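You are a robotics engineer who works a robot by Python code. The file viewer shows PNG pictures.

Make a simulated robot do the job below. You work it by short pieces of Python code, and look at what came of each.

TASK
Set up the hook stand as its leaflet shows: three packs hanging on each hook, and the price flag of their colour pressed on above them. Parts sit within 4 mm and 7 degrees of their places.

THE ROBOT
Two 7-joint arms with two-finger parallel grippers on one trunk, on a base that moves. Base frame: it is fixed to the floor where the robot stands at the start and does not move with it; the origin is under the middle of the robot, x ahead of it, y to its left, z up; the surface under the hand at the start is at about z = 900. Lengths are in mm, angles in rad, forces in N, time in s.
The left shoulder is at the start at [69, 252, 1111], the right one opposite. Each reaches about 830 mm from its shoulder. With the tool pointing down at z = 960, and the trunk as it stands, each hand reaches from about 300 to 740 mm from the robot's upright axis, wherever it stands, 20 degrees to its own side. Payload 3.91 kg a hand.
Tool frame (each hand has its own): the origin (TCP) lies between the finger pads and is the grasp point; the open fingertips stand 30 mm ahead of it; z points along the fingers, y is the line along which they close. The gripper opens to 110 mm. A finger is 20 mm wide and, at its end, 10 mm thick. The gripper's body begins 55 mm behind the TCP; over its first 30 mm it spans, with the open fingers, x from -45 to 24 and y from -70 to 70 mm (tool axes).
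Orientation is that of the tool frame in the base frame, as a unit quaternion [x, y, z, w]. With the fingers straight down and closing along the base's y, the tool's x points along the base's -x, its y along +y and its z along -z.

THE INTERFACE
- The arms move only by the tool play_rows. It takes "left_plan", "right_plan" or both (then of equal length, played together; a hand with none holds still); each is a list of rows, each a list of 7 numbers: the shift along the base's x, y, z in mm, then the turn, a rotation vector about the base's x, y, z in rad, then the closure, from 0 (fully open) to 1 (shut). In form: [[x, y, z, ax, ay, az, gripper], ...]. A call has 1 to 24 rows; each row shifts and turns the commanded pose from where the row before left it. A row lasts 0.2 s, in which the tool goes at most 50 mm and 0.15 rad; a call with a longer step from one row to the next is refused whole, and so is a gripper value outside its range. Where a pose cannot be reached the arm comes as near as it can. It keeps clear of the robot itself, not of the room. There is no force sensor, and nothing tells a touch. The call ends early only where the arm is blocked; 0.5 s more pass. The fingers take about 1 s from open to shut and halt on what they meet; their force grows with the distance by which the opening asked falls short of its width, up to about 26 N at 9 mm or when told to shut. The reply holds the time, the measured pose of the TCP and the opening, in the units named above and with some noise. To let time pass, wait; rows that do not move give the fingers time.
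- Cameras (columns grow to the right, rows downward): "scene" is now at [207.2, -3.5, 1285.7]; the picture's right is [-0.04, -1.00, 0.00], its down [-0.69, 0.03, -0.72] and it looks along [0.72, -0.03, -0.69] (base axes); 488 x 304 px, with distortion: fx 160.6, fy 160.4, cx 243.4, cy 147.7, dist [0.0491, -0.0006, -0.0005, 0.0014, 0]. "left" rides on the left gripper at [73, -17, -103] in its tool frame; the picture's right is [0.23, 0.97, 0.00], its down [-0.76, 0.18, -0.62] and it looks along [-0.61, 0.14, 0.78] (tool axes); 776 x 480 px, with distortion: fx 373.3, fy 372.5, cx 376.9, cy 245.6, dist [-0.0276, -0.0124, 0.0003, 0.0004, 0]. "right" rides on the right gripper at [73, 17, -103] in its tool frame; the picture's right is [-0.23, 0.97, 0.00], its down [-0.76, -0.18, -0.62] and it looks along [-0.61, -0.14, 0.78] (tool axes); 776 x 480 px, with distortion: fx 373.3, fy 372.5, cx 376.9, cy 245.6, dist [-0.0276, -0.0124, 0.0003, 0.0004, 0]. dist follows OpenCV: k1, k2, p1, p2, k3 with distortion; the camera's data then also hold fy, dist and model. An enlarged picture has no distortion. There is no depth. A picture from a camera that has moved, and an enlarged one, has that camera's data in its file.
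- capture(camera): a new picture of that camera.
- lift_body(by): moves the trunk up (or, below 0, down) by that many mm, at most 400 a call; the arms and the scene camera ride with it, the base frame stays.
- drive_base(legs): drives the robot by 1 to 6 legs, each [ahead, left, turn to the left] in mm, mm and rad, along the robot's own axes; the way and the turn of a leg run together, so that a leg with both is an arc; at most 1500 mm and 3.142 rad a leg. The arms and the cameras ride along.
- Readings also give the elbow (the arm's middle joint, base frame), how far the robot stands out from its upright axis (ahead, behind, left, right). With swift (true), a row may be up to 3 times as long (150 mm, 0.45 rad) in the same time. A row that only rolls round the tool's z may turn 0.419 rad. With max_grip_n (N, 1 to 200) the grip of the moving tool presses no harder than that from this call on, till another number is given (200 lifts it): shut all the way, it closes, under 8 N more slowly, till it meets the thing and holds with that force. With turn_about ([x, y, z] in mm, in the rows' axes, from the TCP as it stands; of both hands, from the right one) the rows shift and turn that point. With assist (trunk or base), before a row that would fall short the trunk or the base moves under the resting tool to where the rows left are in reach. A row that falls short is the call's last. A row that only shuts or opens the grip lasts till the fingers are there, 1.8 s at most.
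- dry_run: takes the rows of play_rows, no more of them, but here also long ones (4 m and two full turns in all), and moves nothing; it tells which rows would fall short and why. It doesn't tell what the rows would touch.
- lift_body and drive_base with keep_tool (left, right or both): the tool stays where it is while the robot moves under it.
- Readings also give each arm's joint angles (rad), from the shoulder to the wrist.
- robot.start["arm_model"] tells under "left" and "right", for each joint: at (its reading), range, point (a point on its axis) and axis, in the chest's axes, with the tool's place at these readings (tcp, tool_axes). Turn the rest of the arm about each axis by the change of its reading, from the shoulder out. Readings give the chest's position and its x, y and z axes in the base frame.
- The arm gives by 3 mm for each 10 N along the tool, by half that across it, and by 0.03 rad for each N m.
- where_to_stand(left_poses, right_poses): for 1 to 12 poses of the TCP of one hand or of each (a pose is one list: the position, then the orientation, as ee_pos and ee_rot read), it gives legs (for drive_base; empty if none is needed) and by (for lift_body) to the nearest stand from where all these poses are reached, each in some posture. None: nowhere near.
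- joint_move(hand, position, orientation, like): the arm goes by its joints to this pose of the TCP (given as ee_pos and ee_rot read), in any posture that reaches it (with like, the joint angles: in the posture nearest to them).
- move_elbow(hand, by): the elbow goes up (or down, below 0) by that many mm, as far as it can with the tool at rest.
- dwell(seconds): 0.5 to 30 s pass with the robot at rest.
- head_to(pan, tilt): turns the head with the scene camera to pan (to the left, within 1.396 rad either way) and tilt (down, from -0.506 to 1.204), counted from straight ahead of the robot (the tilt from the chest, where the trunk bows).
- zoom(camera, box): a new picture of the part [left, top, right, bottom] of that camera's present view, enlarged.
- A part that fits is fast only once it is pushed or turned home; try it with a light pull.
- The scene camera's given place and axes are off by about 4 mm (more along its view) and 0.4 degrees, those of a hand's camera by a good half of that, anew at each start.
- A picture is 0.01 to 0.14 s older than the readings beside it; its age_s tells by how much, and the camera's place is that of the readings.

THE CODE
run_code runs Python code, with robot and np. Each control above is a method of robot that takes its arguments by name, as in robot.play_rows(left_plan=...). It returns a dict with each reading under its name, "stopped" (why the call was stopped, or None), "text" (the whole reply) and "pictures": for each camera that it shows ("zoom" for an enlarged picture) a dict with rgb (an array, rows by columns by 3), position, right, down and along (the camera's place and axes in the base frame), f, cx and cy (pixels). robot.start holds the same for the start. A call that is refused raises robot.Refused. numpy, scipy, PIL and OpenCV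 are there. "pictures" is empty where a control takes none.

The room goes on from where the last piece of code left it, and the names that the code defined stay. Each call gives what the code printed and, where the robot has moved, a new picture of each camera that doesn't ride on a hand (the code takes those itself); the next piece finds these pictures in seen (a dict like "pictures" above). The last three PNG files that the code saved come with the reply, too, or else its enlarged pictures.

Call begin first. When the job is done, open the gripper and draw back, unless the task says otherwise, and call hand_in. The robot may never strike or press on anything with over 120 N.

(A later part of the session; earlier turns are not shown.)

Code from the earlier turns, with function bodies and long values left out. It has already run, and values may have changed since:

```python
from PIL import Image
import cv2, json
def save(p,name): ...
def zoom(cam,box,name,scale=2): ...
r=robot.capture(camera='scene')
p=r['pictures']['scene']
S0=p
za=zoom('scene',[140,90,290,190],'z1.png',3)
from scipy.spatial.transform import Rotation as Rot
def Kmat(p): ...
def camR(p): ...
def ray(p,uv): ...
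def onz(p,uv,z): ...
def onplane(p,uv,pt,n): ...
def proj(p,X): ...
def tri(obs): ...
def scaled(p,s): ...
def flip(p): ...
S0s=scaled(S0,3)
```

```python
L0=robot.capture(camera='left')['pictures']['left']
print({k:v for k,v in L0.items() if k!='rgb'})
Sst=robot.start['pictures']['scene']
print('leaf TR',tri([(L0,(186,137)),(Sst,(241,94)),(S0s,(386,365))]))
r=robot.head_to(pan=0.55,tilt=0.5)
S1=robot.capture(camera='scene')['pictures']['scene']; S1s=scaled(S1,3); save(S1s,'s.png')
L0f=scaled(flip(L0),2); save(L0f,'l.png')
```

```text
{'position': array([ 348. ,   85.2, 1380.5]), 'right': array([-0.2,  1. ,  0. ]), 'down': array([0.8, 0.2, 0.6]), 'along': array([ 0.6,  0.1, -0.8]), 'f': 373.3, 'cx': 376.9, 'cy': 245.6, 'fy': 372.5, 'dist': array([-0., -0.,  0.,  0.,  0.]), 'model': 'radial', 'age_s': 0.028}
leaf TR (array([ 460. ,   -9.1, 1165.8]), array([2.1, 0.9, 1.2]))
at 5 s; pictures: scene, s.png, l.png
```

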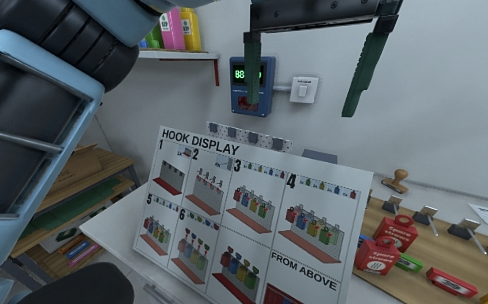

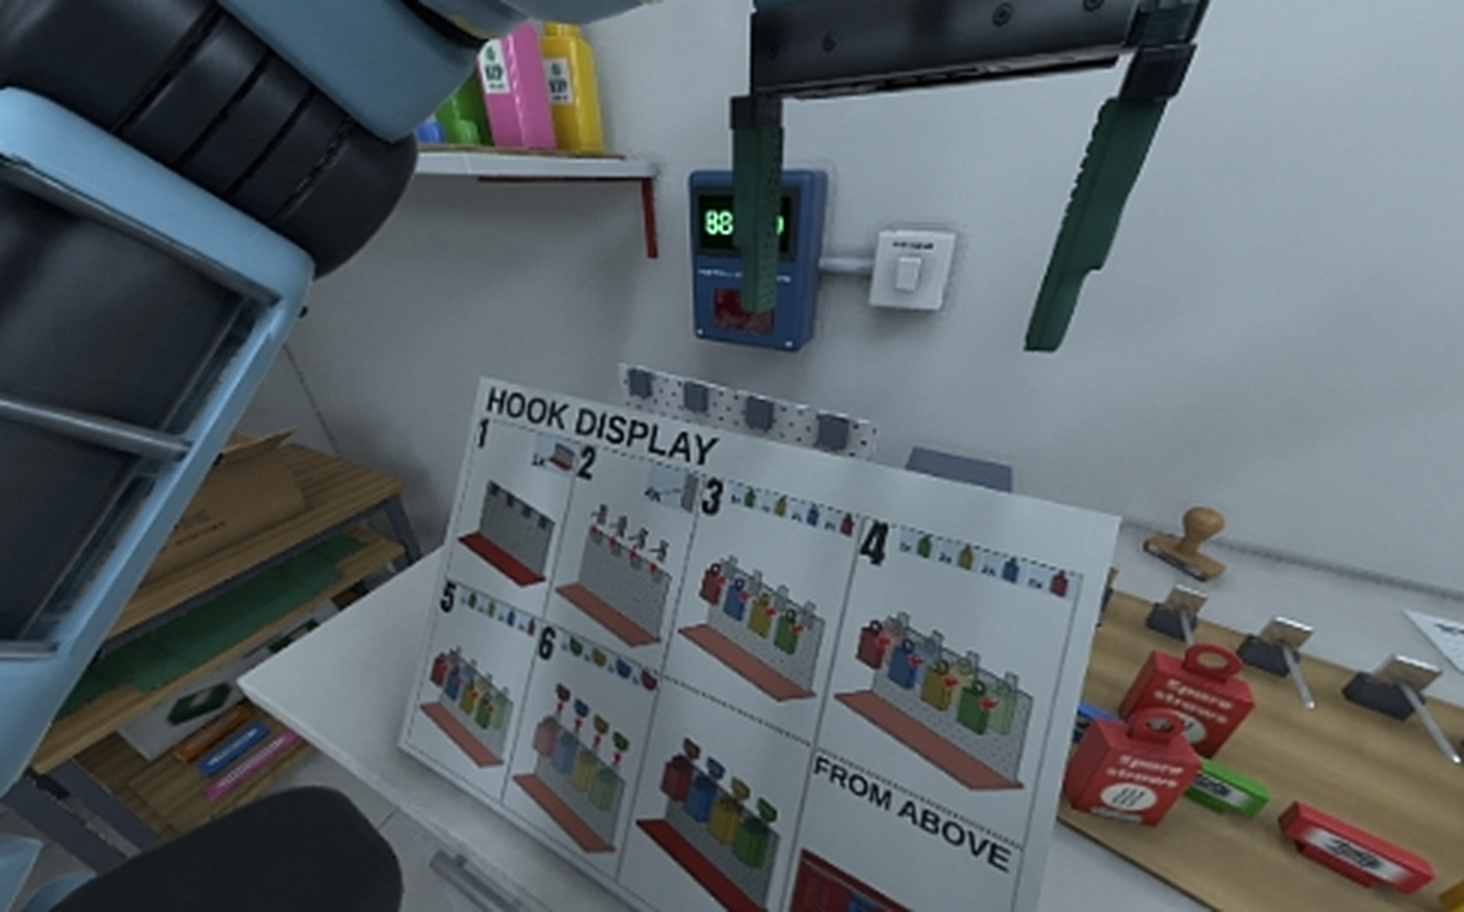

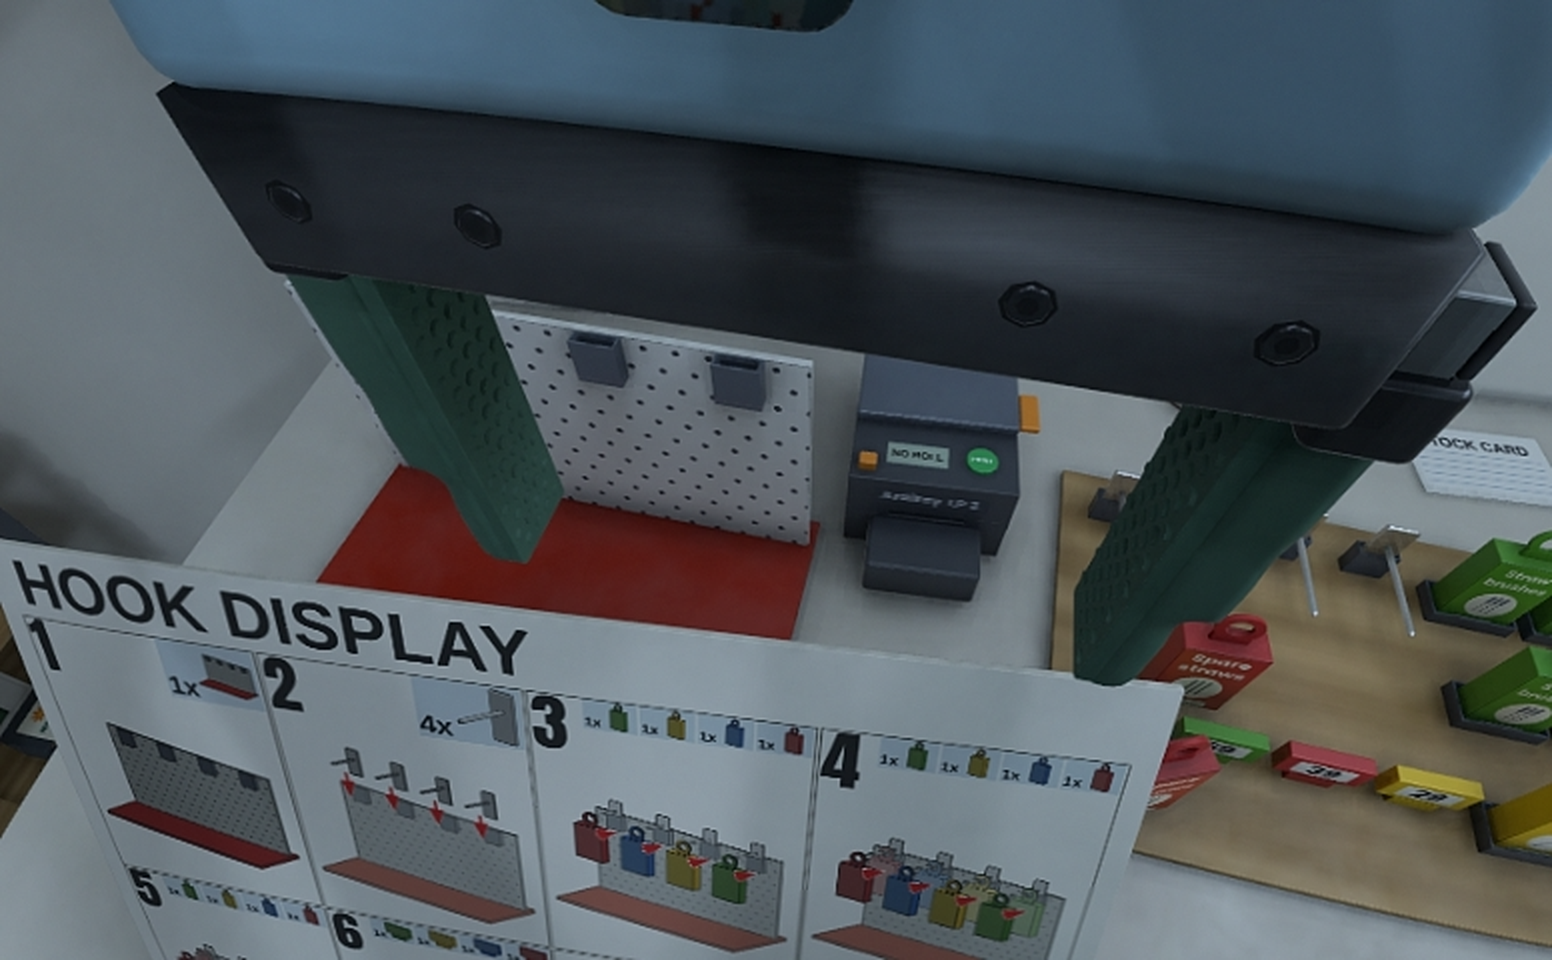

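```python
print('stand TR',tri([(L0f,(812,360)),(S1s,(879,421))]))
print('stand TL',tri([(L0f,(287,282)),(S1s,(618,363))]))
print('sock4',tri([(L0f,(738,365)),(S1s,(833,416))]))
print('sock3',tri([(L0f,(597,340)),(S1s,(760,396))]))
print('base',onz(L0f,[(820,522),(400,466),(792,638),(318,580)],906))
print('leafTL',onz(S1s,[(481,376)],1166), 'leaf BL',onz(S1s,[(398,745)],900))
print('printer', tri([(L0f,(1030,400)),(S0s,(428,390))]), onz(L0f,[(865,595),(975,600)],900))
print('shelf end on wall x=900', onplane(S1s,[(655,165),(652,257),(825,175),(695,340),(950,235)],np.array([900,0,0]),np.array([1,0,0])))
```

```text
stand TR (array([ 632.2,  144.5, 1106.8]), array([1., 1.]))
stand TL (array([ 632.5,  475.5, 1102.9]), array([4.7, 4.7]))
sock4 (array([ 617.8,  183. , 1108.1]), array([2.9, 2.9]))
sock3 (array([ 615.1,  261.1, 1112.4]), array([3.9, 3.9]))
base [[667.  141.6 906. ]
 [642.5 488.2 906. ]
 [568.2 140.1 906. ]
 [532.  489.2 906. ]]
leafTL [[ 418.4  421.9 1166. ]] leaf BL [[264.9 403.8 900. ]]
printer (array([748.7,   5.5, 991.3]), array([0.9, 0.9])) [[615.9  97.2 900. ]
 [629.8  19.  900. ]]
shelf end on wall x=900 [[ 900.   616.8 1326. ]
 [ 900.   637.7 1189.9]
 [ 900.   329.6 1311.4]
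 [ 900.   552.  1056.2]
 [ 900.   160.2 1245.7]]
at 5 s; pictures: none, as the robot has not moved
```

```python
r=robot.lift_body(by=135); print(r['text'])
r=robot.head_to(pan=0.5,tilt=0.6)
S2=robot.capture(camera='scene')['pictures']['scene']; S2s=scaled(S2,3); save(S2s,'s.png'); print(S2['position'])
r=robot.head_to(pan=1.35,tilt=0.7)
p=robot.capture(camera='scene')['pictures']['scene']; SL=scaled(p,2); save(SL,'s2.png')
r=robot.head_to(pan=-1.35,tilt=0.7)
p=robot.capture(camera='scene')['pictures']['scene']; SR=scaled(p,2); save(SR,'s3.png')
r=robot.head_to(pan=0,tilt=0.7)
```

```text
time_s: 7.6
left_ee_pos: [422.5, 102.0, 1409.8]
left_ee_rot: [0.0, 1.0, 0.0, -0.003]
left_finger_gap: 110.0
left_joint angles: [2.367, 0.312, -1.51, 1.222, 2.112, -2.005, 1.051]
left_elbow: [262.2, 326.4, 1457.8]
right_ee_pos: [286.3, -230.6, 1382.0]
right_ee_rot: [-0.001, 1.0, 0.001, 0.0]
right_finger_gap: 110.3
right_joint angles: [-0.059, 2.431, 0.876, 1.901, -0.599, 1.676, -2.271]
right_elbow: [80.6, -453.9, 1513.6]
trunk travel left (down, up): [-510.0, 4.0]
robot x, y, heading: [-0.9, 2.3, 0.003]
stands out: [474.0, 280.0, 396.0, 531.0]
chest position: [-11.9, 0.8, 1259.9]
chest axes: [[0.9901, 0.0001, -0.1402], [0.0, 1.0, 0.0002], [0.1402, -0.0002, 0.9901]]
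head pan, tilt: [0.55, 0.499]
[  92.9   42.8 1457.7]
at 15 s; pictures: scene, s.png, s2.png, s3.png
```

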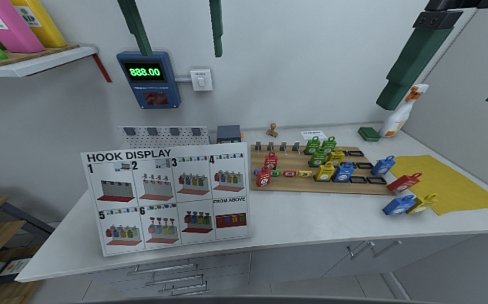

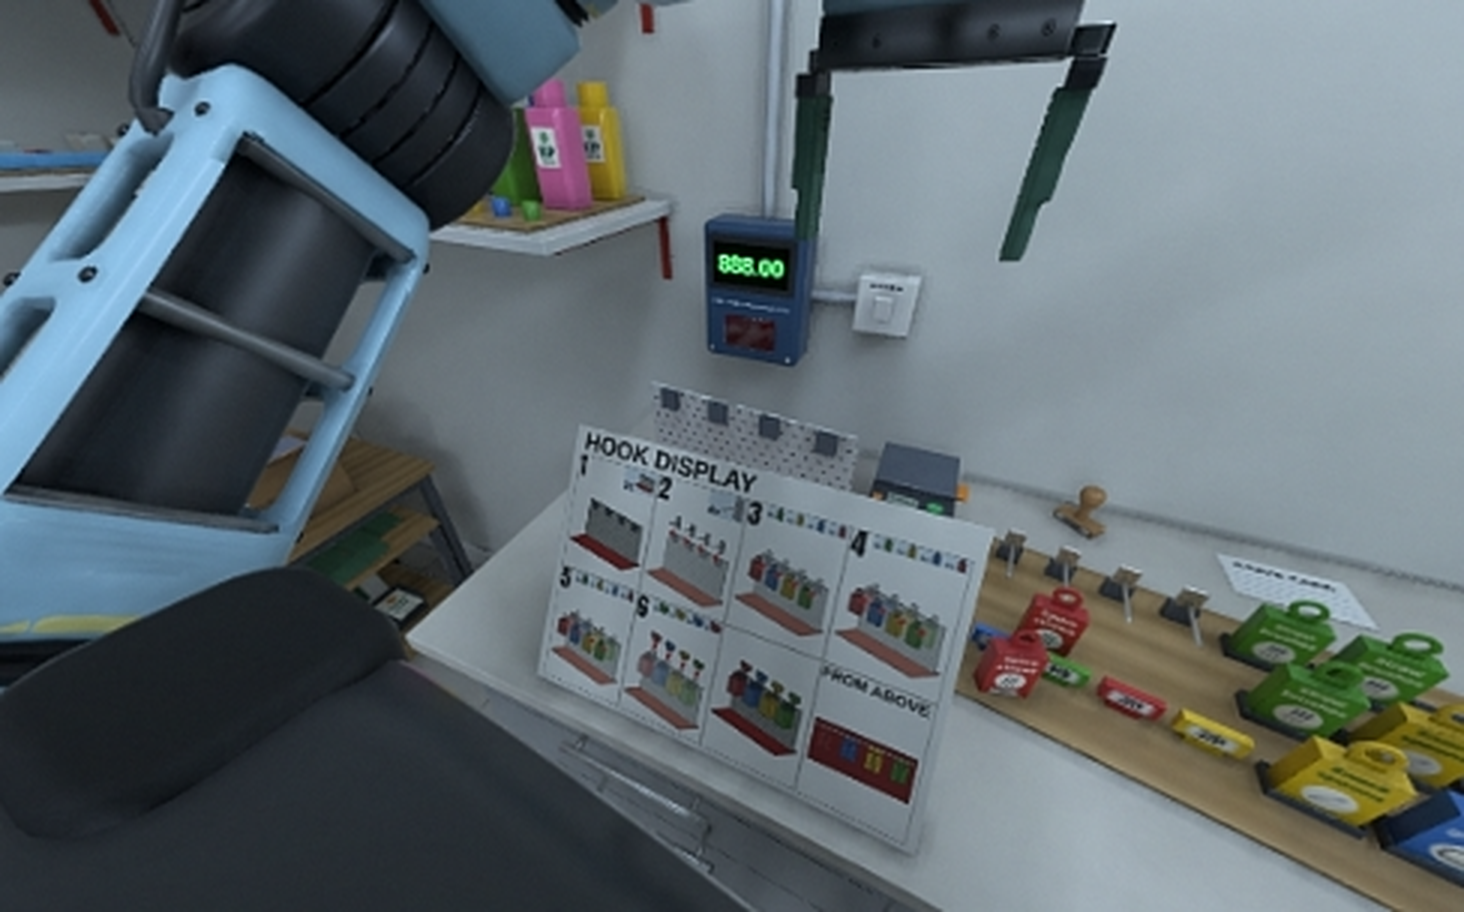

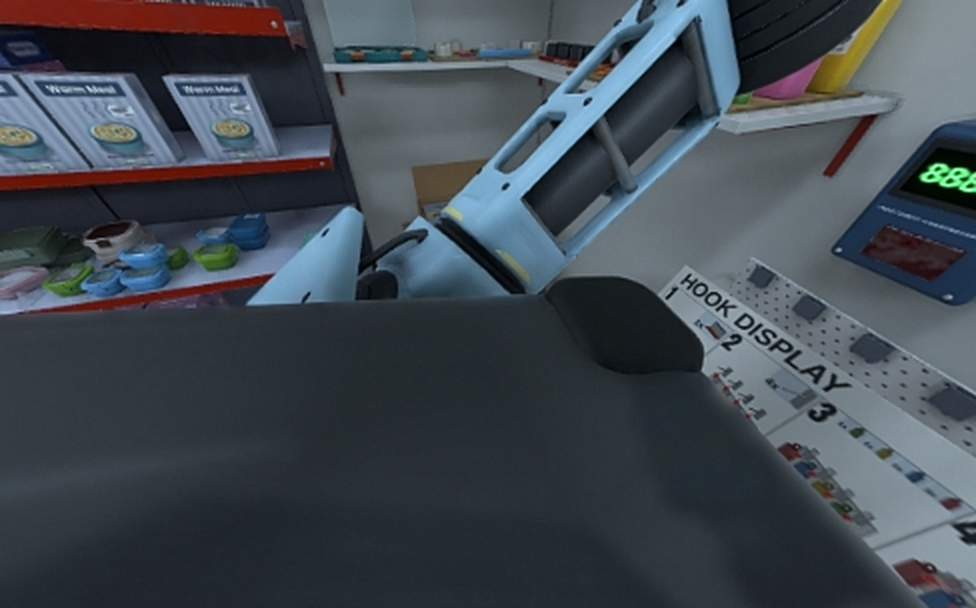

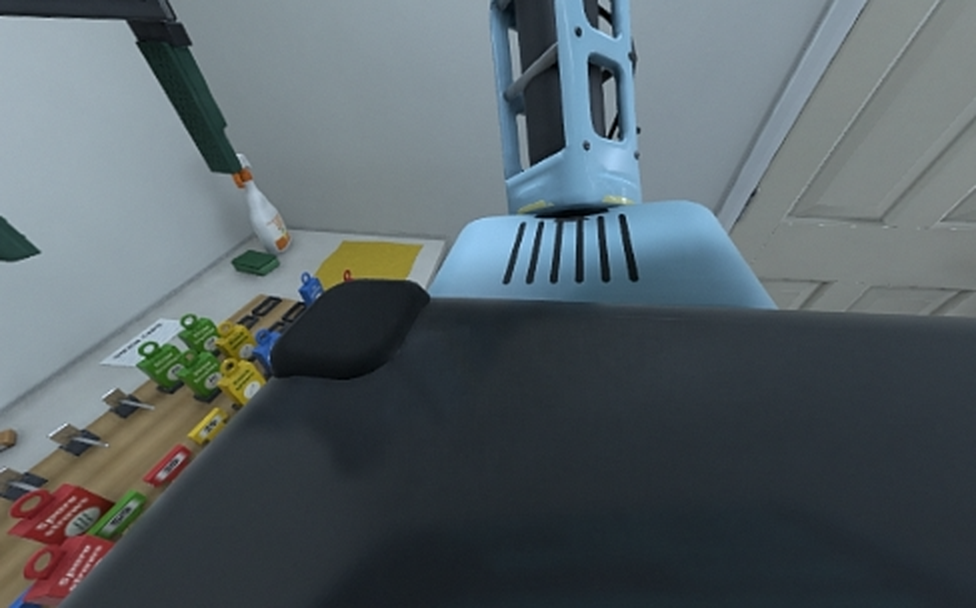

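```python
print('shelf back corner',tri([(S1s,(655,165)),(S2s,(670,202))]))
print('box TR',tri([(S1s,(825,175)),(S2s,(817,222))]))
print('shelf front corner',onz(S2s,[(548,240)],1320))
print('leaf TL',tri([(S1s,(481,376)),(S2s,(580,425))]), 'TR',tri([(S1s,(1119,516)),(S2s,(993,527))]))
print('leaf BL',tri([(S1s,(398,745)),(S2s,(537,677))]), 'BR',tri([(S0s,(612,828)),(S2s,(915,855))]))
print('stand TL',tri([(S1s,(618,363)),(S2s,(653,381))]), 'TR',tri([(S1s,(879,421)),(S2s,(858,436)),(L0f,(812,360))]))
print('counter FL',tri([(S1s,(238,681)),(S2s,(405,636))]))
print('board FL',tri([(S0s,(553,601)),(S2s,(952,690))]))
Q=[0,1,0,0]
def wts(**k):
    try:
        r=robot.where_to_stand(**k); print(r['text'])
    except Exception as e: print('ERR',e)
stand=[[615,185,1150]+Q,[615,435,1150]+Q,[550,435,1100]+Q,[550,185,1100]+Q,[550,435,1300]+Q]
parts=[[750,-80,970]+Q,[750,-400,990]+Q,[450,-600,990]+Q,[530,-70,990]+Q]
for h in ('left_poses','right_poses'):
    print(h); wts(**{h:stand}); wts(**{h:parts}); wts(**{h:stand+parts})
```

```text
shelf back corner (array([ 860.5,  584.3, 1325.1]), array([0.3, 0.3]))
box TR (array([ 885.7,  323.5, 1311.4]), array([0.3, 0.3]))
shelf front corner [[ 559.   563.4 1320. ]]
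leaf TL (array([ 410.6,  408. , 1171.4]), array([0.2, 0.2])) TR (array([ 459.4,   -7.2, 1167.7]), array([1.5, 1.5]))
leaf BL (array([262.8, 394.7, 909.8]), array([0.7, 0.7])) BR (array([305.9, -23.1, 913.4]), array([1.8, 1.8]))
stand TL (array([ 641.8,  488.1, 1101.5]), array([2.1, 2.1])) TR (array([ 632.3,  146.3, 1107.9]), array([1.5, 4.3, 3. ]))
counter FL (array([226.3, 590.4, 898.2]), array([1.1, 1.1]))
board FL (array([493. , -34.2, 892.2]), array([1.2, 1.2]))
left_poses
legs: [[75.0, 0.0, 0.0], [0.0, 0.0, -0.262]]
by: 0.0
legs: [[75.0, -300.0, 0.0], [0.0, 0.0, -1.047]]
by: 0.0
legs: None
by: None
right_poses
legs: [[0.0, 225.0, 0.0], [0.0, 0.0, 1.047]]
by: 0.0
legs: [[75.0, -75.0, 0.0], [0.0, 0.0, 0.524]]
by: -100.0
legs: None
by: None
at 15 s; pictures: scene
```

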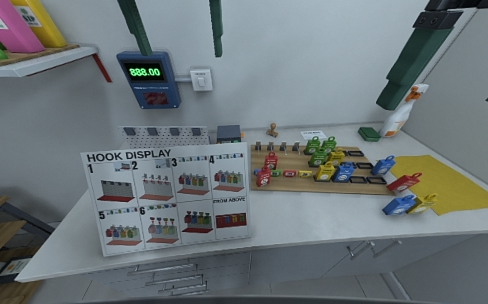

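```python
ST={}
def upd(r):
    for k,v in r.items():
        if k not in('pictures','text'): ST[k]=v
    if r.get('stopped'): print('STOPPED:',r['stopped'])
    return r
upd(robot.dwell(seconds=0.5))
GR={'left':0.0,'right':0.0}
R0=Rot.from_quat([0,1,0,0])
def ori(yaw=0,pitch=0,roll=0):
    # degrees; pitch>0: fingers lean forward (away from robot); yaw about z; roll about the yawed x
    return Rot.from_euler('z',yaw,degrees=True)*Rot.from_euler('x',roll,degrees=True)*Rot.from_euler('y',-pitch,degrees=True)*R0
def pos(h): return np.array(ST[h+'_ee_pos'],float)
def rot(h): return Rot.from_quat(ST[h+'_ee_rot'])
def ypr(R):
    e=(R*R0.inv()).as_euler('ZXY',degrees=True); return np.array([e[0],-e[2],e[1]])
def mkrows(h,wps,step=40,astep=0.13,g=None,p0=None,r0=None):
    p=pos(h) if p0 is None else p0; R=rot(h) if r0 is None else r0; rows=[]
    g=GR[h] if g is None else g
    for P,Rn in wps:
        P=p if P is None else np.array(P,float); Rn=R if Rn is None else Rn
        d=P-p; w=(Rn*R.inv()).as_rotvec()
        n=int(max(1,np.ceil(np.linalg.norm(d)/step),np.ceil(np.linalg.norm(w)/astep)))
        rows+=[[*map(float,d/n),*map(float,w/n),float(g)] for _ in range(n)]
        p,R=P,Rn
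    return rows
def play(h,rows,**k):
    for i in range(0,len(rows),24):
        r=upd(robot.play_rows(**{h+'_plan':rows[i:i+24]},**k))
        if r['stopped']: print(r['text']); break
    return r
def show(h):
    print(h,'pos',pos(h),'ypr',ypr(rot(h)),'gap',ST[h+'_finger_gap'],'elbow',np.array(ST[h+'_elbow']),'q',np.round(ST[h+'_joint angles'],2).tolist())
def go(h,P=None,R=None,step=40,astep=0.13,quiet=False,**k):
    r=play(h,mkrows(h,[(P,R)],step,astep),**k)
    if not quiet: show(h)
    return r
def dry(h,wps):
    rows=mkrows(h,wps,step=1000,astep=1.5)
    r=robot.dry_run(**{h+'_plan':rows}); print(r['text']); return r
def cap(c,name=None,s=2):
    p=robot.capture(camera=c)['pictures'][c]
    if c!='scene': p=flip(p)
    p=scaled(p,s if c!='scene' else 3)
    if name: save(p,name)
    return p
dry('right',[([330,-280,1250],ori(0,-35))])
```

```text
every row is in reach
at 15 s; pictures: scene
```

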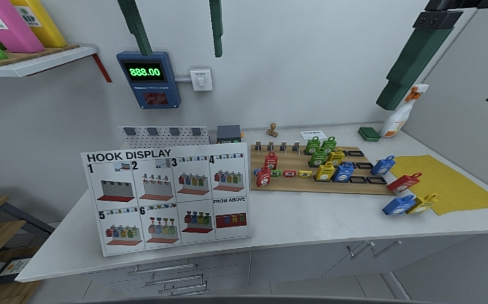

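```python
go('right',[290,-330,1250],ori(0,-35))
RB=cap('right','r.png'); print(RB['position'])
```

```text
right pos [ 289.4 -329.  1249.6] ypr [ -0.1 -35.3   0.1] gap 110.3 elbow [ 139.7 -492.8 1440.4] q [-0.39, 2.28, 0.63, 1.87, -0.62, 1.88, -2.47]
[ 290.2 -313.7 1377.5]
at 17 s; pictures: scene, r.png
```

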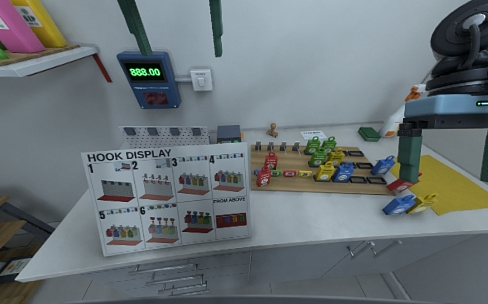

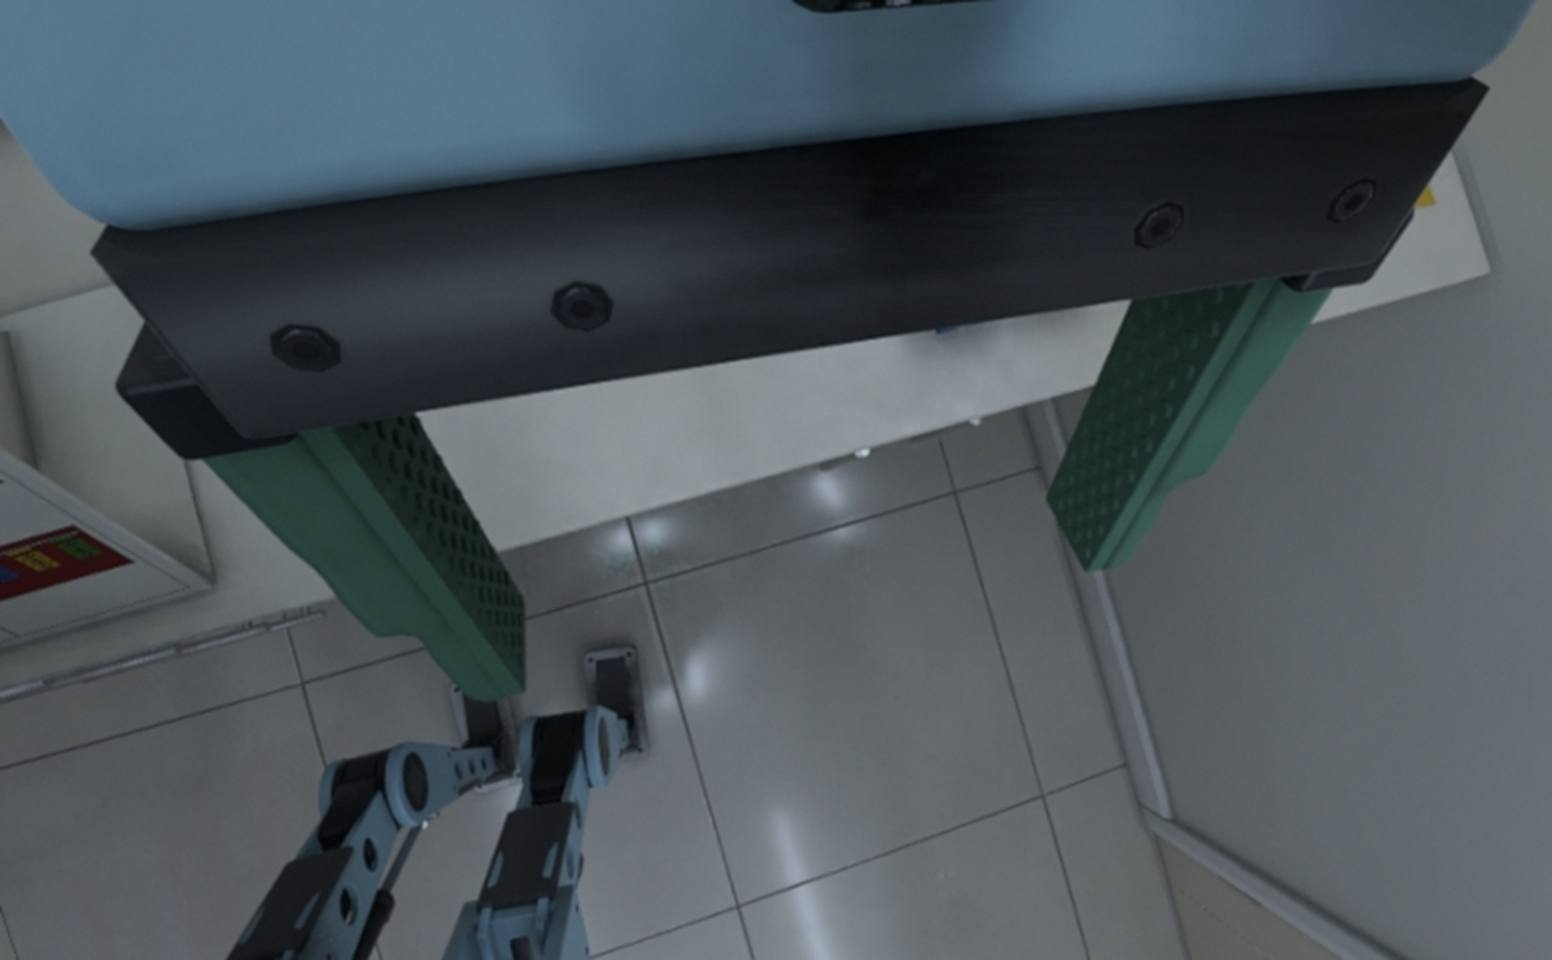

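```python
print('toe',onz(RB,[(610,650),(470,687),(630,755)],15))
print('counter edge',onz(RB,[(500,552),(1120,385),(1490,272),(300,610)],900))
print('wall right',onz(RB,[(1040,467),(1145,810)],0))
go('right',[150,-480,1200],ori(30,-35))
RB2=cap('right','r.png'); print(RB2['position'])
```

```text
toe [[  91.2 -118.7   15. ]
 [  77.1  124.7   15. ]
 [ -96.3 -120.3   15. ]]
counter edge [[ 292.6 -190.9  900. ]
 [ 327.2 -615.   900. ]
 [ 364.7 -953.2  900. ]
 [ 280.4  -71.2  900. ]]
wall right [[  265.7  -980.2     0. ]
 [ -431.9 -1057.3     0. ]]
right pos [ 170.3 -459.4 1205.1] ypr [ 25.7 -35.   -0.5] gap 110.3 elbow [  -4.8 -554.1 1400.9] q [0.43, 2.02, -0.16, 2.28, -1.07, 2.01, -3.0]
[ 162.8 -444.7 1332.2]
at 19 s; pictures: scene, r.png
```

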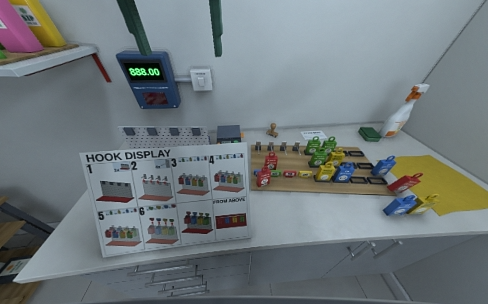

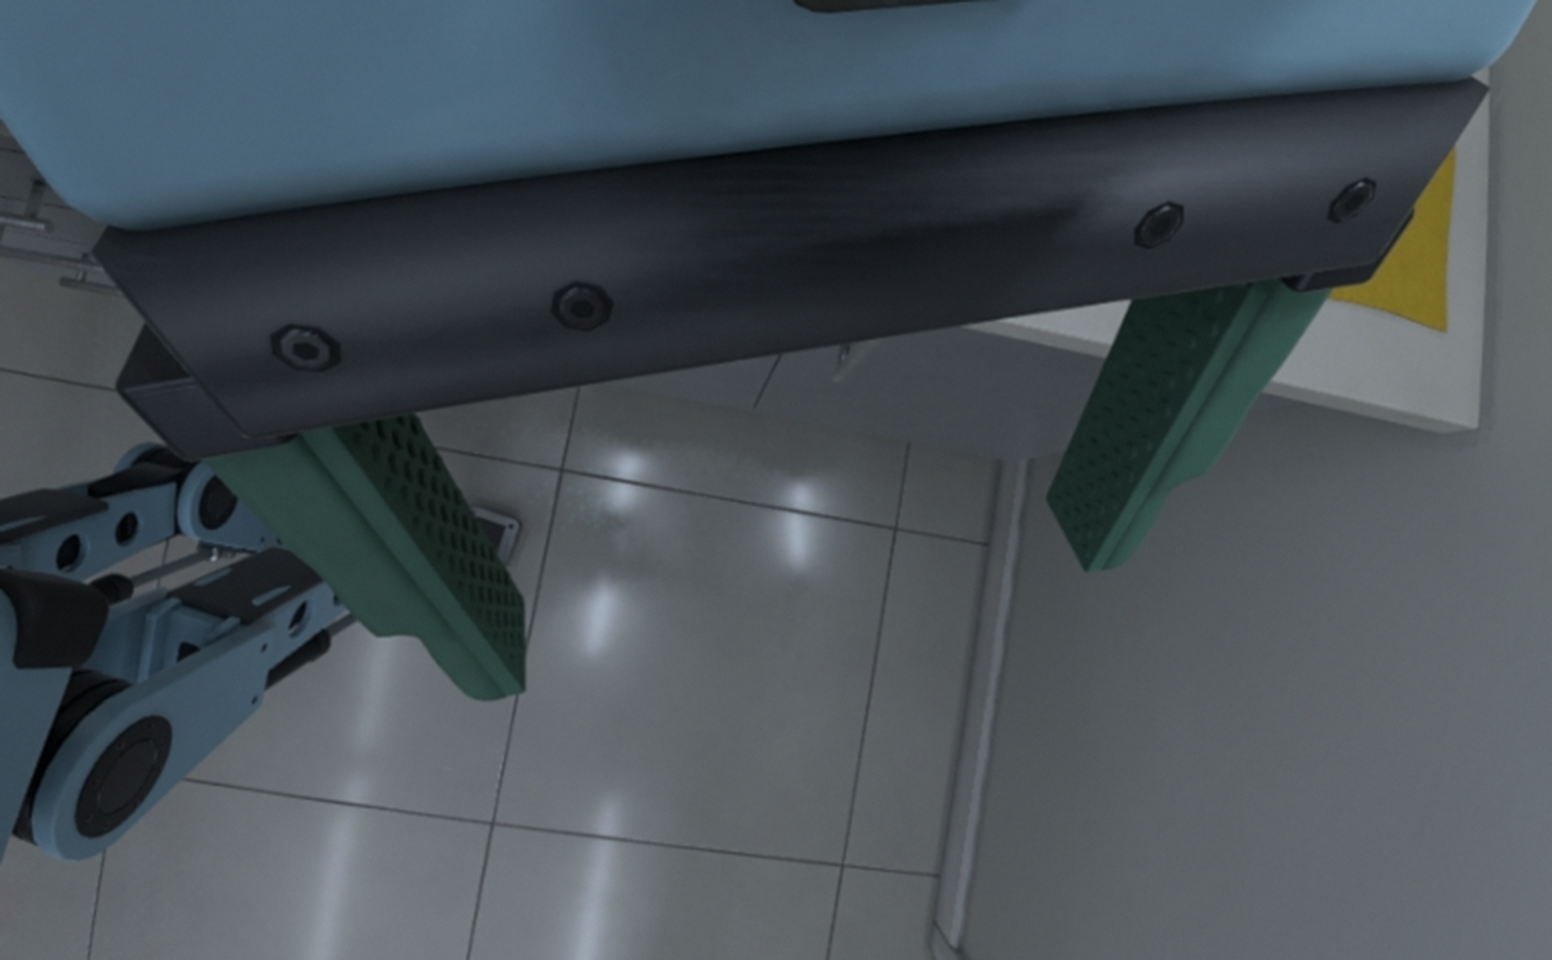

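```python
print('knee',tri([(RB,(360,757)),(RB2,(150,447))]))
print({k:ST[k] for k in ['chest position','chest axes','robot x, y, heading','stands out','trunk travel left (down, up)']})
AM=robot.start['arm_model']
def _rod(a,t):
    K=np.array([[0,-a[2],a[1]],[a[2],0,-a[0]],[-a[1],a[0],0]]); return np.eye(3)+np.sin(t)*K+(1-np.cos(t))*K@K
MOD={}
for h in AM:
    m=AM[h]; ax=np.array(m['axis']); ax/=np.linalg.norm(ax,axis=1)[:,None]
    MOD[h]=dict(at=np.array(m['at']),ax=ax,pt=np.array(m['point']),tcp=np.array(m['tcp']),R=np.array(m['tool_axes']).T,rng=np.array(m['range']))
def chest():
    return np.array(ST['chest position']),np.array(ST['chest axes']).T
def fk(h,q,ch=None):
    m=MOD[h]; c,C=chest() if ch is None else ch
    R=C.copy(); t=c.copy(); pts=[];axs=[]
    for i in range(7):
        pts.append(R@m['pt'][i]+t); axs.append(R@m['ax'][i])
        Ri=_rod(m['ax'][i],q[i]-m['at'][i]); t=t+R@(m['pt'][i]-Ri@m['pt'][i]); R=R@Ri
    return R@m['tcp']+t,R@m['R'],np.array(pts),np.array(axs)
for h in ('left','right'):
    P,R,pts,_=fk(h,ST[h+'_joint angles']); print(P,pos(h),ypr(Rot.from_matrix(R)),ypr(rot(h)),pts[3],ST[h+'_elbow'])
    print(pts)
```

```text
knee (array([105. ,  80.2, 544.4]), array([7.4, 7.4]))
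{'chest position': [-11.6, -1.2, 1259.1], 'chest axes': [[0.9896, 0.0, -0.1441], [0.0, 1.0, 0.0], [0.1441, 0.0, 0.9896]], 'robot x, y, heading': [-0.9, 2.3, 0.003], 'stands out': [471.0, 280.0, 396.0, 634.0], 'trunk travel left (down, up)': [-510.0, 4.0]}
[ 421.2  101.6 1413. ] [ 421.1  102.2 1413.6] [-0.  0. -0.] [-0.   0.1  0. ] [ 264.2  324.4 1458. ] [262.8, 325.9, 1459.2]
[[   8.2  180.8 1256.2]
 [   8.2  250.8 1256.2]
 [  83.1  281.5 1314.6]
 [ 264.2  324.4 1458. ]
 [ 327.4  265.8 1513.9]
 [ 421.2  101.8 1603. ]
 [ 421.1  101.6 1548. ]]
[ 170.9 -460.8 1206.6] [ 170.3 -459.4 1205.1] [ 25.7 -34.9  -0.5] [ 25.7 -35.   -0.5] [  -3.1 -554.8 1399.6] [-4.8, -554.1, 1400.9]
[[   8.2 -183.2 1256.2]
 [   8.2 -253.2 1256.2]
 [  -4.1 -343.1 1297.9]
 [  -3.1 -554.8 1399.6]
 [  94.8 -524.1 1396.1]
 [ 268.2 -412.4 1362.5]
 [ 240.1 -426.4 1317.4]]
at 19 s; pictures: none, as the robot has not moved
```

```python
def chest_at(x,y,yawdeg,cz=1259.5):
    t=(1260-cz)/140; cx=-11+t*62; pit=np.radians(8.2+t*20.8)
    Rz=_rod(np.array([0,0,1.]),np.radians(yawdeg)); Ry=_rod(np.array([0,1.,0]),pit)
    return Rz@np.array([cx,-2,cz])+np.array([x,y,0]),Rz@Ry
def ik(h,P,R,q0,ch=None,it=80,center=0.0):
    m=MOD[h]; q=np.array(q0,float); lo,hi=m['rng'].T; Rm=R.as_matrix(); mid=(lo+hi)/2
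    for k in range(it):
        p,Rc,pts,axs=fk(h,q,ch)
        e=np.r_[(np.array(P)-p)/300,Rot.from_matrix(Rm@Rc.T).as_rotvec()]
        J=np.r_[np.cross(axs,p-pts).T/300,axs.T]
        Jp=J.T@np.linalg.inv(J@J.T+1e-3*np.eye(6))
        dq=Jp@e
        if center and k<it-15:
            u=(q-mid)/((hi-lo)/2); dq+=(np.eye(7)-Jp@J)@(-center*u**5)
        n=np.abs(dq).max(); dq*=min(1,0.4/max(n,1e-9)); q=np.clip(q+dq,lo,hi)
        if not center and np.linalg.norm(e)<1e-4: break
    p,Rc,pts,_=fk(h,q,ch)
    err=np.linalg.norm(np.r_[(np.array(P)-p)/300,Rot.from_matrix(Rm@Rc.T).as_rotvec()])
    return q,err,min((q-lo).min(),(hi-q).min()),pts
def fam(h,P,R,ch=None,n=25):
    rs=np.random.RandomState(0); out=[]; lo,hi=MOD[h]['rng'].T
    for i in range(n):
        q,e,mg,pts=ik(h,P,R,lo+(hi-lo)*rs.rand(7),ch,it=100,center=0.5)
        if e<2e-3 and not any(np.abs(q-o[0]).max()<0.5 for o in out): out.append((q,mg,pts))
    for q,mg,pts in sorted(out,key=lambda o:-o[1]): print('  q',np.round(q,2).tolist(),'margin %.2f'%mg,'elbow',pts[3])
    return out
chS=chest_at(40,60,-15); chP=chest_at(120,-380,-20)
for nm,P,R,ch in [('stand',[590,310,1120],ori(0),chS),('stand hi',[560,310,1300],ori(0),chS),('hook',[750,-170,960],ori(0),chP),('pack',[450,-600,980],ori(0),chP)]:
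    print(nm); fam('left',P,R,ch)
```

```text
stand
  q [1.91, 1.06, -1.67, 1.65, -1.47, 1.63, -2.3] margin 0.38 elbow [ 363.4  518.4 1289.1]
  q [1.87, 1.07, -1.63, 1.65, 1.65, -1.65, 0.84] margin 0.36 elbow [ 363.9  518.6 1284.7]
  q [-0.7, 2.24, 0.68, 1.65, 1.99, -1.28, 0.75] margin 0.32 elbow [ 353.1  492.6 1386.3]
  q [-0.69, 2.25, 0.66, 1.65, -1.14, 1.27, -2.4] margin 0.32 elbow [ 352.9  491.2 1388.6]
stand hi
  q [-0.42, 2.29, 0.79, 1.53, 2.16, -1.67, 0.72] margin 0.28 elbow [ 314.1  490.5 1443. ]
  q [-0.41, 2.29, 0.78, 1.53, -0.98, 1.66, -2.43] margin 0.27 elbow [ 312.9  489.4 1445.5]
  q [2.35, 0.97, -1.77, 1.53, -1.22, 1.91, -2.3] margin 0.10 elbow [ 347.9  504.  1377.8]
  q [2.35, 0.97, -1.76, 1.53, 1.91, -1.92, 0.84] margin 0.09 elbow [ 348.6  504.1 1376.5]
hook
  q [1.53, 0.92, -1.6, 1.29, -1.63, 1.37, -2.41] margin 0.59 elbow [ 506.2    8.1 1213.8]
  q [1.43, 0.92, -1.44, 1.29, 1.43, -1.43, 0.72] margin 0.58 elbow [ 502.9    8.9 1197.3]
  q [1.68, -0.29, 1.85, 1.29, 1.52, 1.28, 2.49] margin 0.11 elbow [ 497.2 -324.3 1236.8]
  q [1.55, -0.32, 1.64, 1.3, -1.45, -1.41, -0.65] margin 0.09 elbow [ 490.  -328.3 1201.5]
  q [-1.12, 2.4, 0.63, 1.29, 2.06, -0.97, 0.64] margin 0.03 elbow [ 523.7  -35.3 1311.1]
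pack
  q [1.58, -0.03, -1.68, 1.46, 1.45, -1.46, 1.86] margin 0.37 elbow [ 508.1 -299.3 1208.6]
  q [1.65, -0.05, -1.76, 1.46, -1.61, 1.38, -1.28] margin 0.36 elbow [ 508.8 -303.1 1230. ]
at 19 s; pictures: none, as the robot has not moved
```

```python
go('right',[286,-330,1300],ori(0,0))
dry('left',[([520,250,1300],ori(0,10))])
go('left',[520,250,1300],ori(0,10))
A1=cap('left','l.png')
```

```text
right pos [ 285.  -329.6 1300.6] ypr [ 0.1  0.1 -0.1] gap 110.3 elbow [  22.4 -495.4 1486.6] q [0.19, 2.3, 0.37, 2.1, -0.74, 1.51, -2.52]
every row is in reach
left pos [ 519.1  248.6 1299.9] ypr [-0.1  9.8 -0.1] gap 110.0 elbow [ 251.   427.2 1399.1] q [2.26, 0.64, -1.74, 1.37, 1.86, -1.68, 0.72]
at 22 s; pictures: scene, l.png
```

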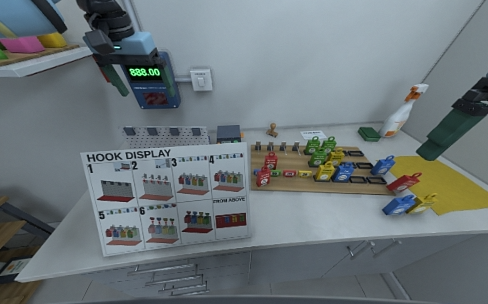

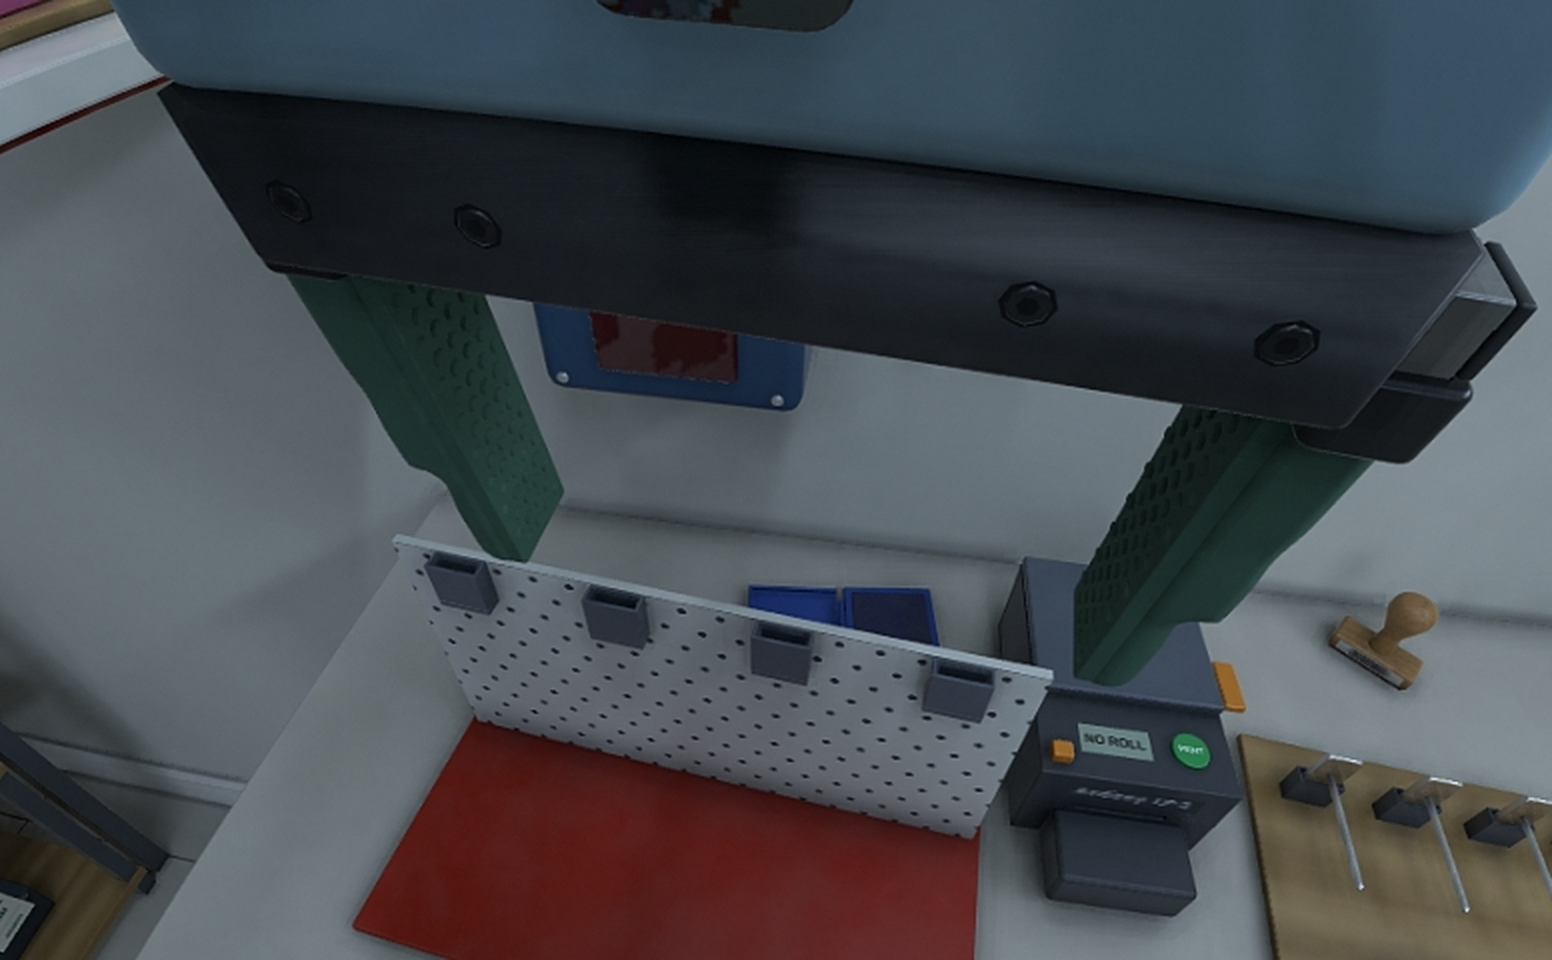

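```python
print('handle',tri([(S1s,(434,860)),(S2s,(562,745))]))
def base(): return np.array(ST['robot x, y, heading'],float)
def drive_to(x,y,yawdeg,**k):
    bx,by,th=base(); d=np.array([x-bx,y-by]); c,s=np.cos(th),np.sin(th)
    a,l=c*d[0]+s*d[1],-s*d[0]+c*d[1]; t=np.radians(yawdeg)-th
    legs=[[float(a),float(l),0.0]]
    if abs(t)>0.03: legs.append([0.0,0.0,float(t)])
    r=upd(robot.drive_base(legs=legs,**k)); b=base(); print('base',b[:2],'yaw %.1f'%np.degrees(b[2]),'t',ST['time_s'],'out',ST['stands out']); return r
r=drive_to(40,50,-20); print(r['text'])
upd(robot.head_to(pan=0.6,tilt=0.6))
```

```text
handle (array([246.7, 365.4, 805.5]), array([1.3, 1.3]))
base [44.1 47.4] yaw -20.2 t 24.7 out [554.0, 280.0, 502.0, 573.0]
time_s: 24.7
left_ee_pos: [614.7, 103.6, 1299.1]
left_ee_rot: [0.174, 0.981, -0.017, 0.083]
left_finger_gap: 110.0
left_joint angles: [2.26, 0.644, -1.744, 1.374, 1.859, -1.686, 0.716]
left_elbow: [422.5, 365.6, 1399.9]
right_ee_pos: [195.6, -358.8, 1301.2]
right_ee_rot: [0.172, 0.985, -0.001, 0.001]
right_finger_gap: 110.3
right_joint angles: [0.188, 2.3, 0.37, 2.096, -0.745, 1.508, -2.522]
right_elbow: [-105.4, -424.4, 1488.3]
trunk travel left (down, up): [-510.0, 4.0]
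robot x, y, heading: [44.1, 47.4, -0.353]
stands out: [554.0, 280.0, 502.0, 573.0]
chest position: [29.2, 54.1, 1260.7]
chest axes: [[0.9303, -0.3397, -0.1385], [0.3429, 0.9394, -0.0003], [0.1302, -0.0472, 0.9904]]
head pan, tilt: [0.0, 0.702]
at 26 s; pictures: scene
```

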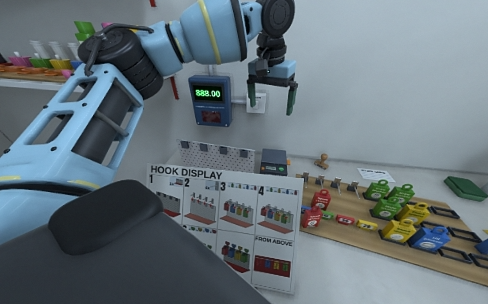

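```python
def capraw(c):
    r=robot.capture(camera=c); p=dict(r['pictures'][c]); 
    if c!='scene':
        p=flip(p); p['tp']=np.array(r.get(c+'_ee_pos',ST[c+'_ee_pos']),float); p['tq']=np.array(r.get(c+'_ee_rot',ST[c+'_ee_rot']),float)
    return p
CAL=[]
poses=[([540,310,1240],ori(0,10)),([560,390,1240],ori(-25,5)),([560,210,1240],ori(25,5)),([590,310,1230],ori(0,-12)),([540,300,1310],ori(0,15,15)),([540,330,1260],ori(0,15,-15))]
dry('left',poses)
for P,R in poses[:3]:
    go('left',P,R); upd(robot.dwell(seconds=0.5)); CAL.append(capraw('left'))
def tile(ps,name,cols=2):
    ims=[p['rgb'] if isinstance(p,dict) else p for p in ps]
    while len(ims)%cols: ims.append(np.zeros_like(ims[0]))
    Image.fromarray(np.vstack([np.hstack(ims[i:i+cols]) for i in range(0,len(ims),cols)])).save(name)
tile(CAL,'t.png')
r=robot.capture(camera='left'); print(r.keys(), r['text'])
```

```text
every row is in reach
left pos [ 540.2  309.3 1239.4] ypr [ 0.  10.2  0.2] gap 110.0 elbow [ 331.1  542.6 1322.8] q [2.34, 1.3, -1.78, 1.94, 1.73, -1.79, 0.99]
left pos [ 560.6  391.  1242.3] ypr [-24.9   4.8  -0.1] gap 110.0 elbow [ 313.8  559.  1304.5] q [2.31, 1.39, -1.74, 1.72, 1.73, -1.9, 0.27]
left pos [ 559.5  210.1 1238.4] ypr [24.8  4.8 -0.2] gap 110.0 elbow [ 393.6  464.  1368.4] q [2.31, 0.98, -1.84, 1.77, 1.85, -1.73, 1.55]
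dict_keys(['stopped', 'text', 'taken', 'pictures']) taken
at 33 s; pictures: scene, t.png
```

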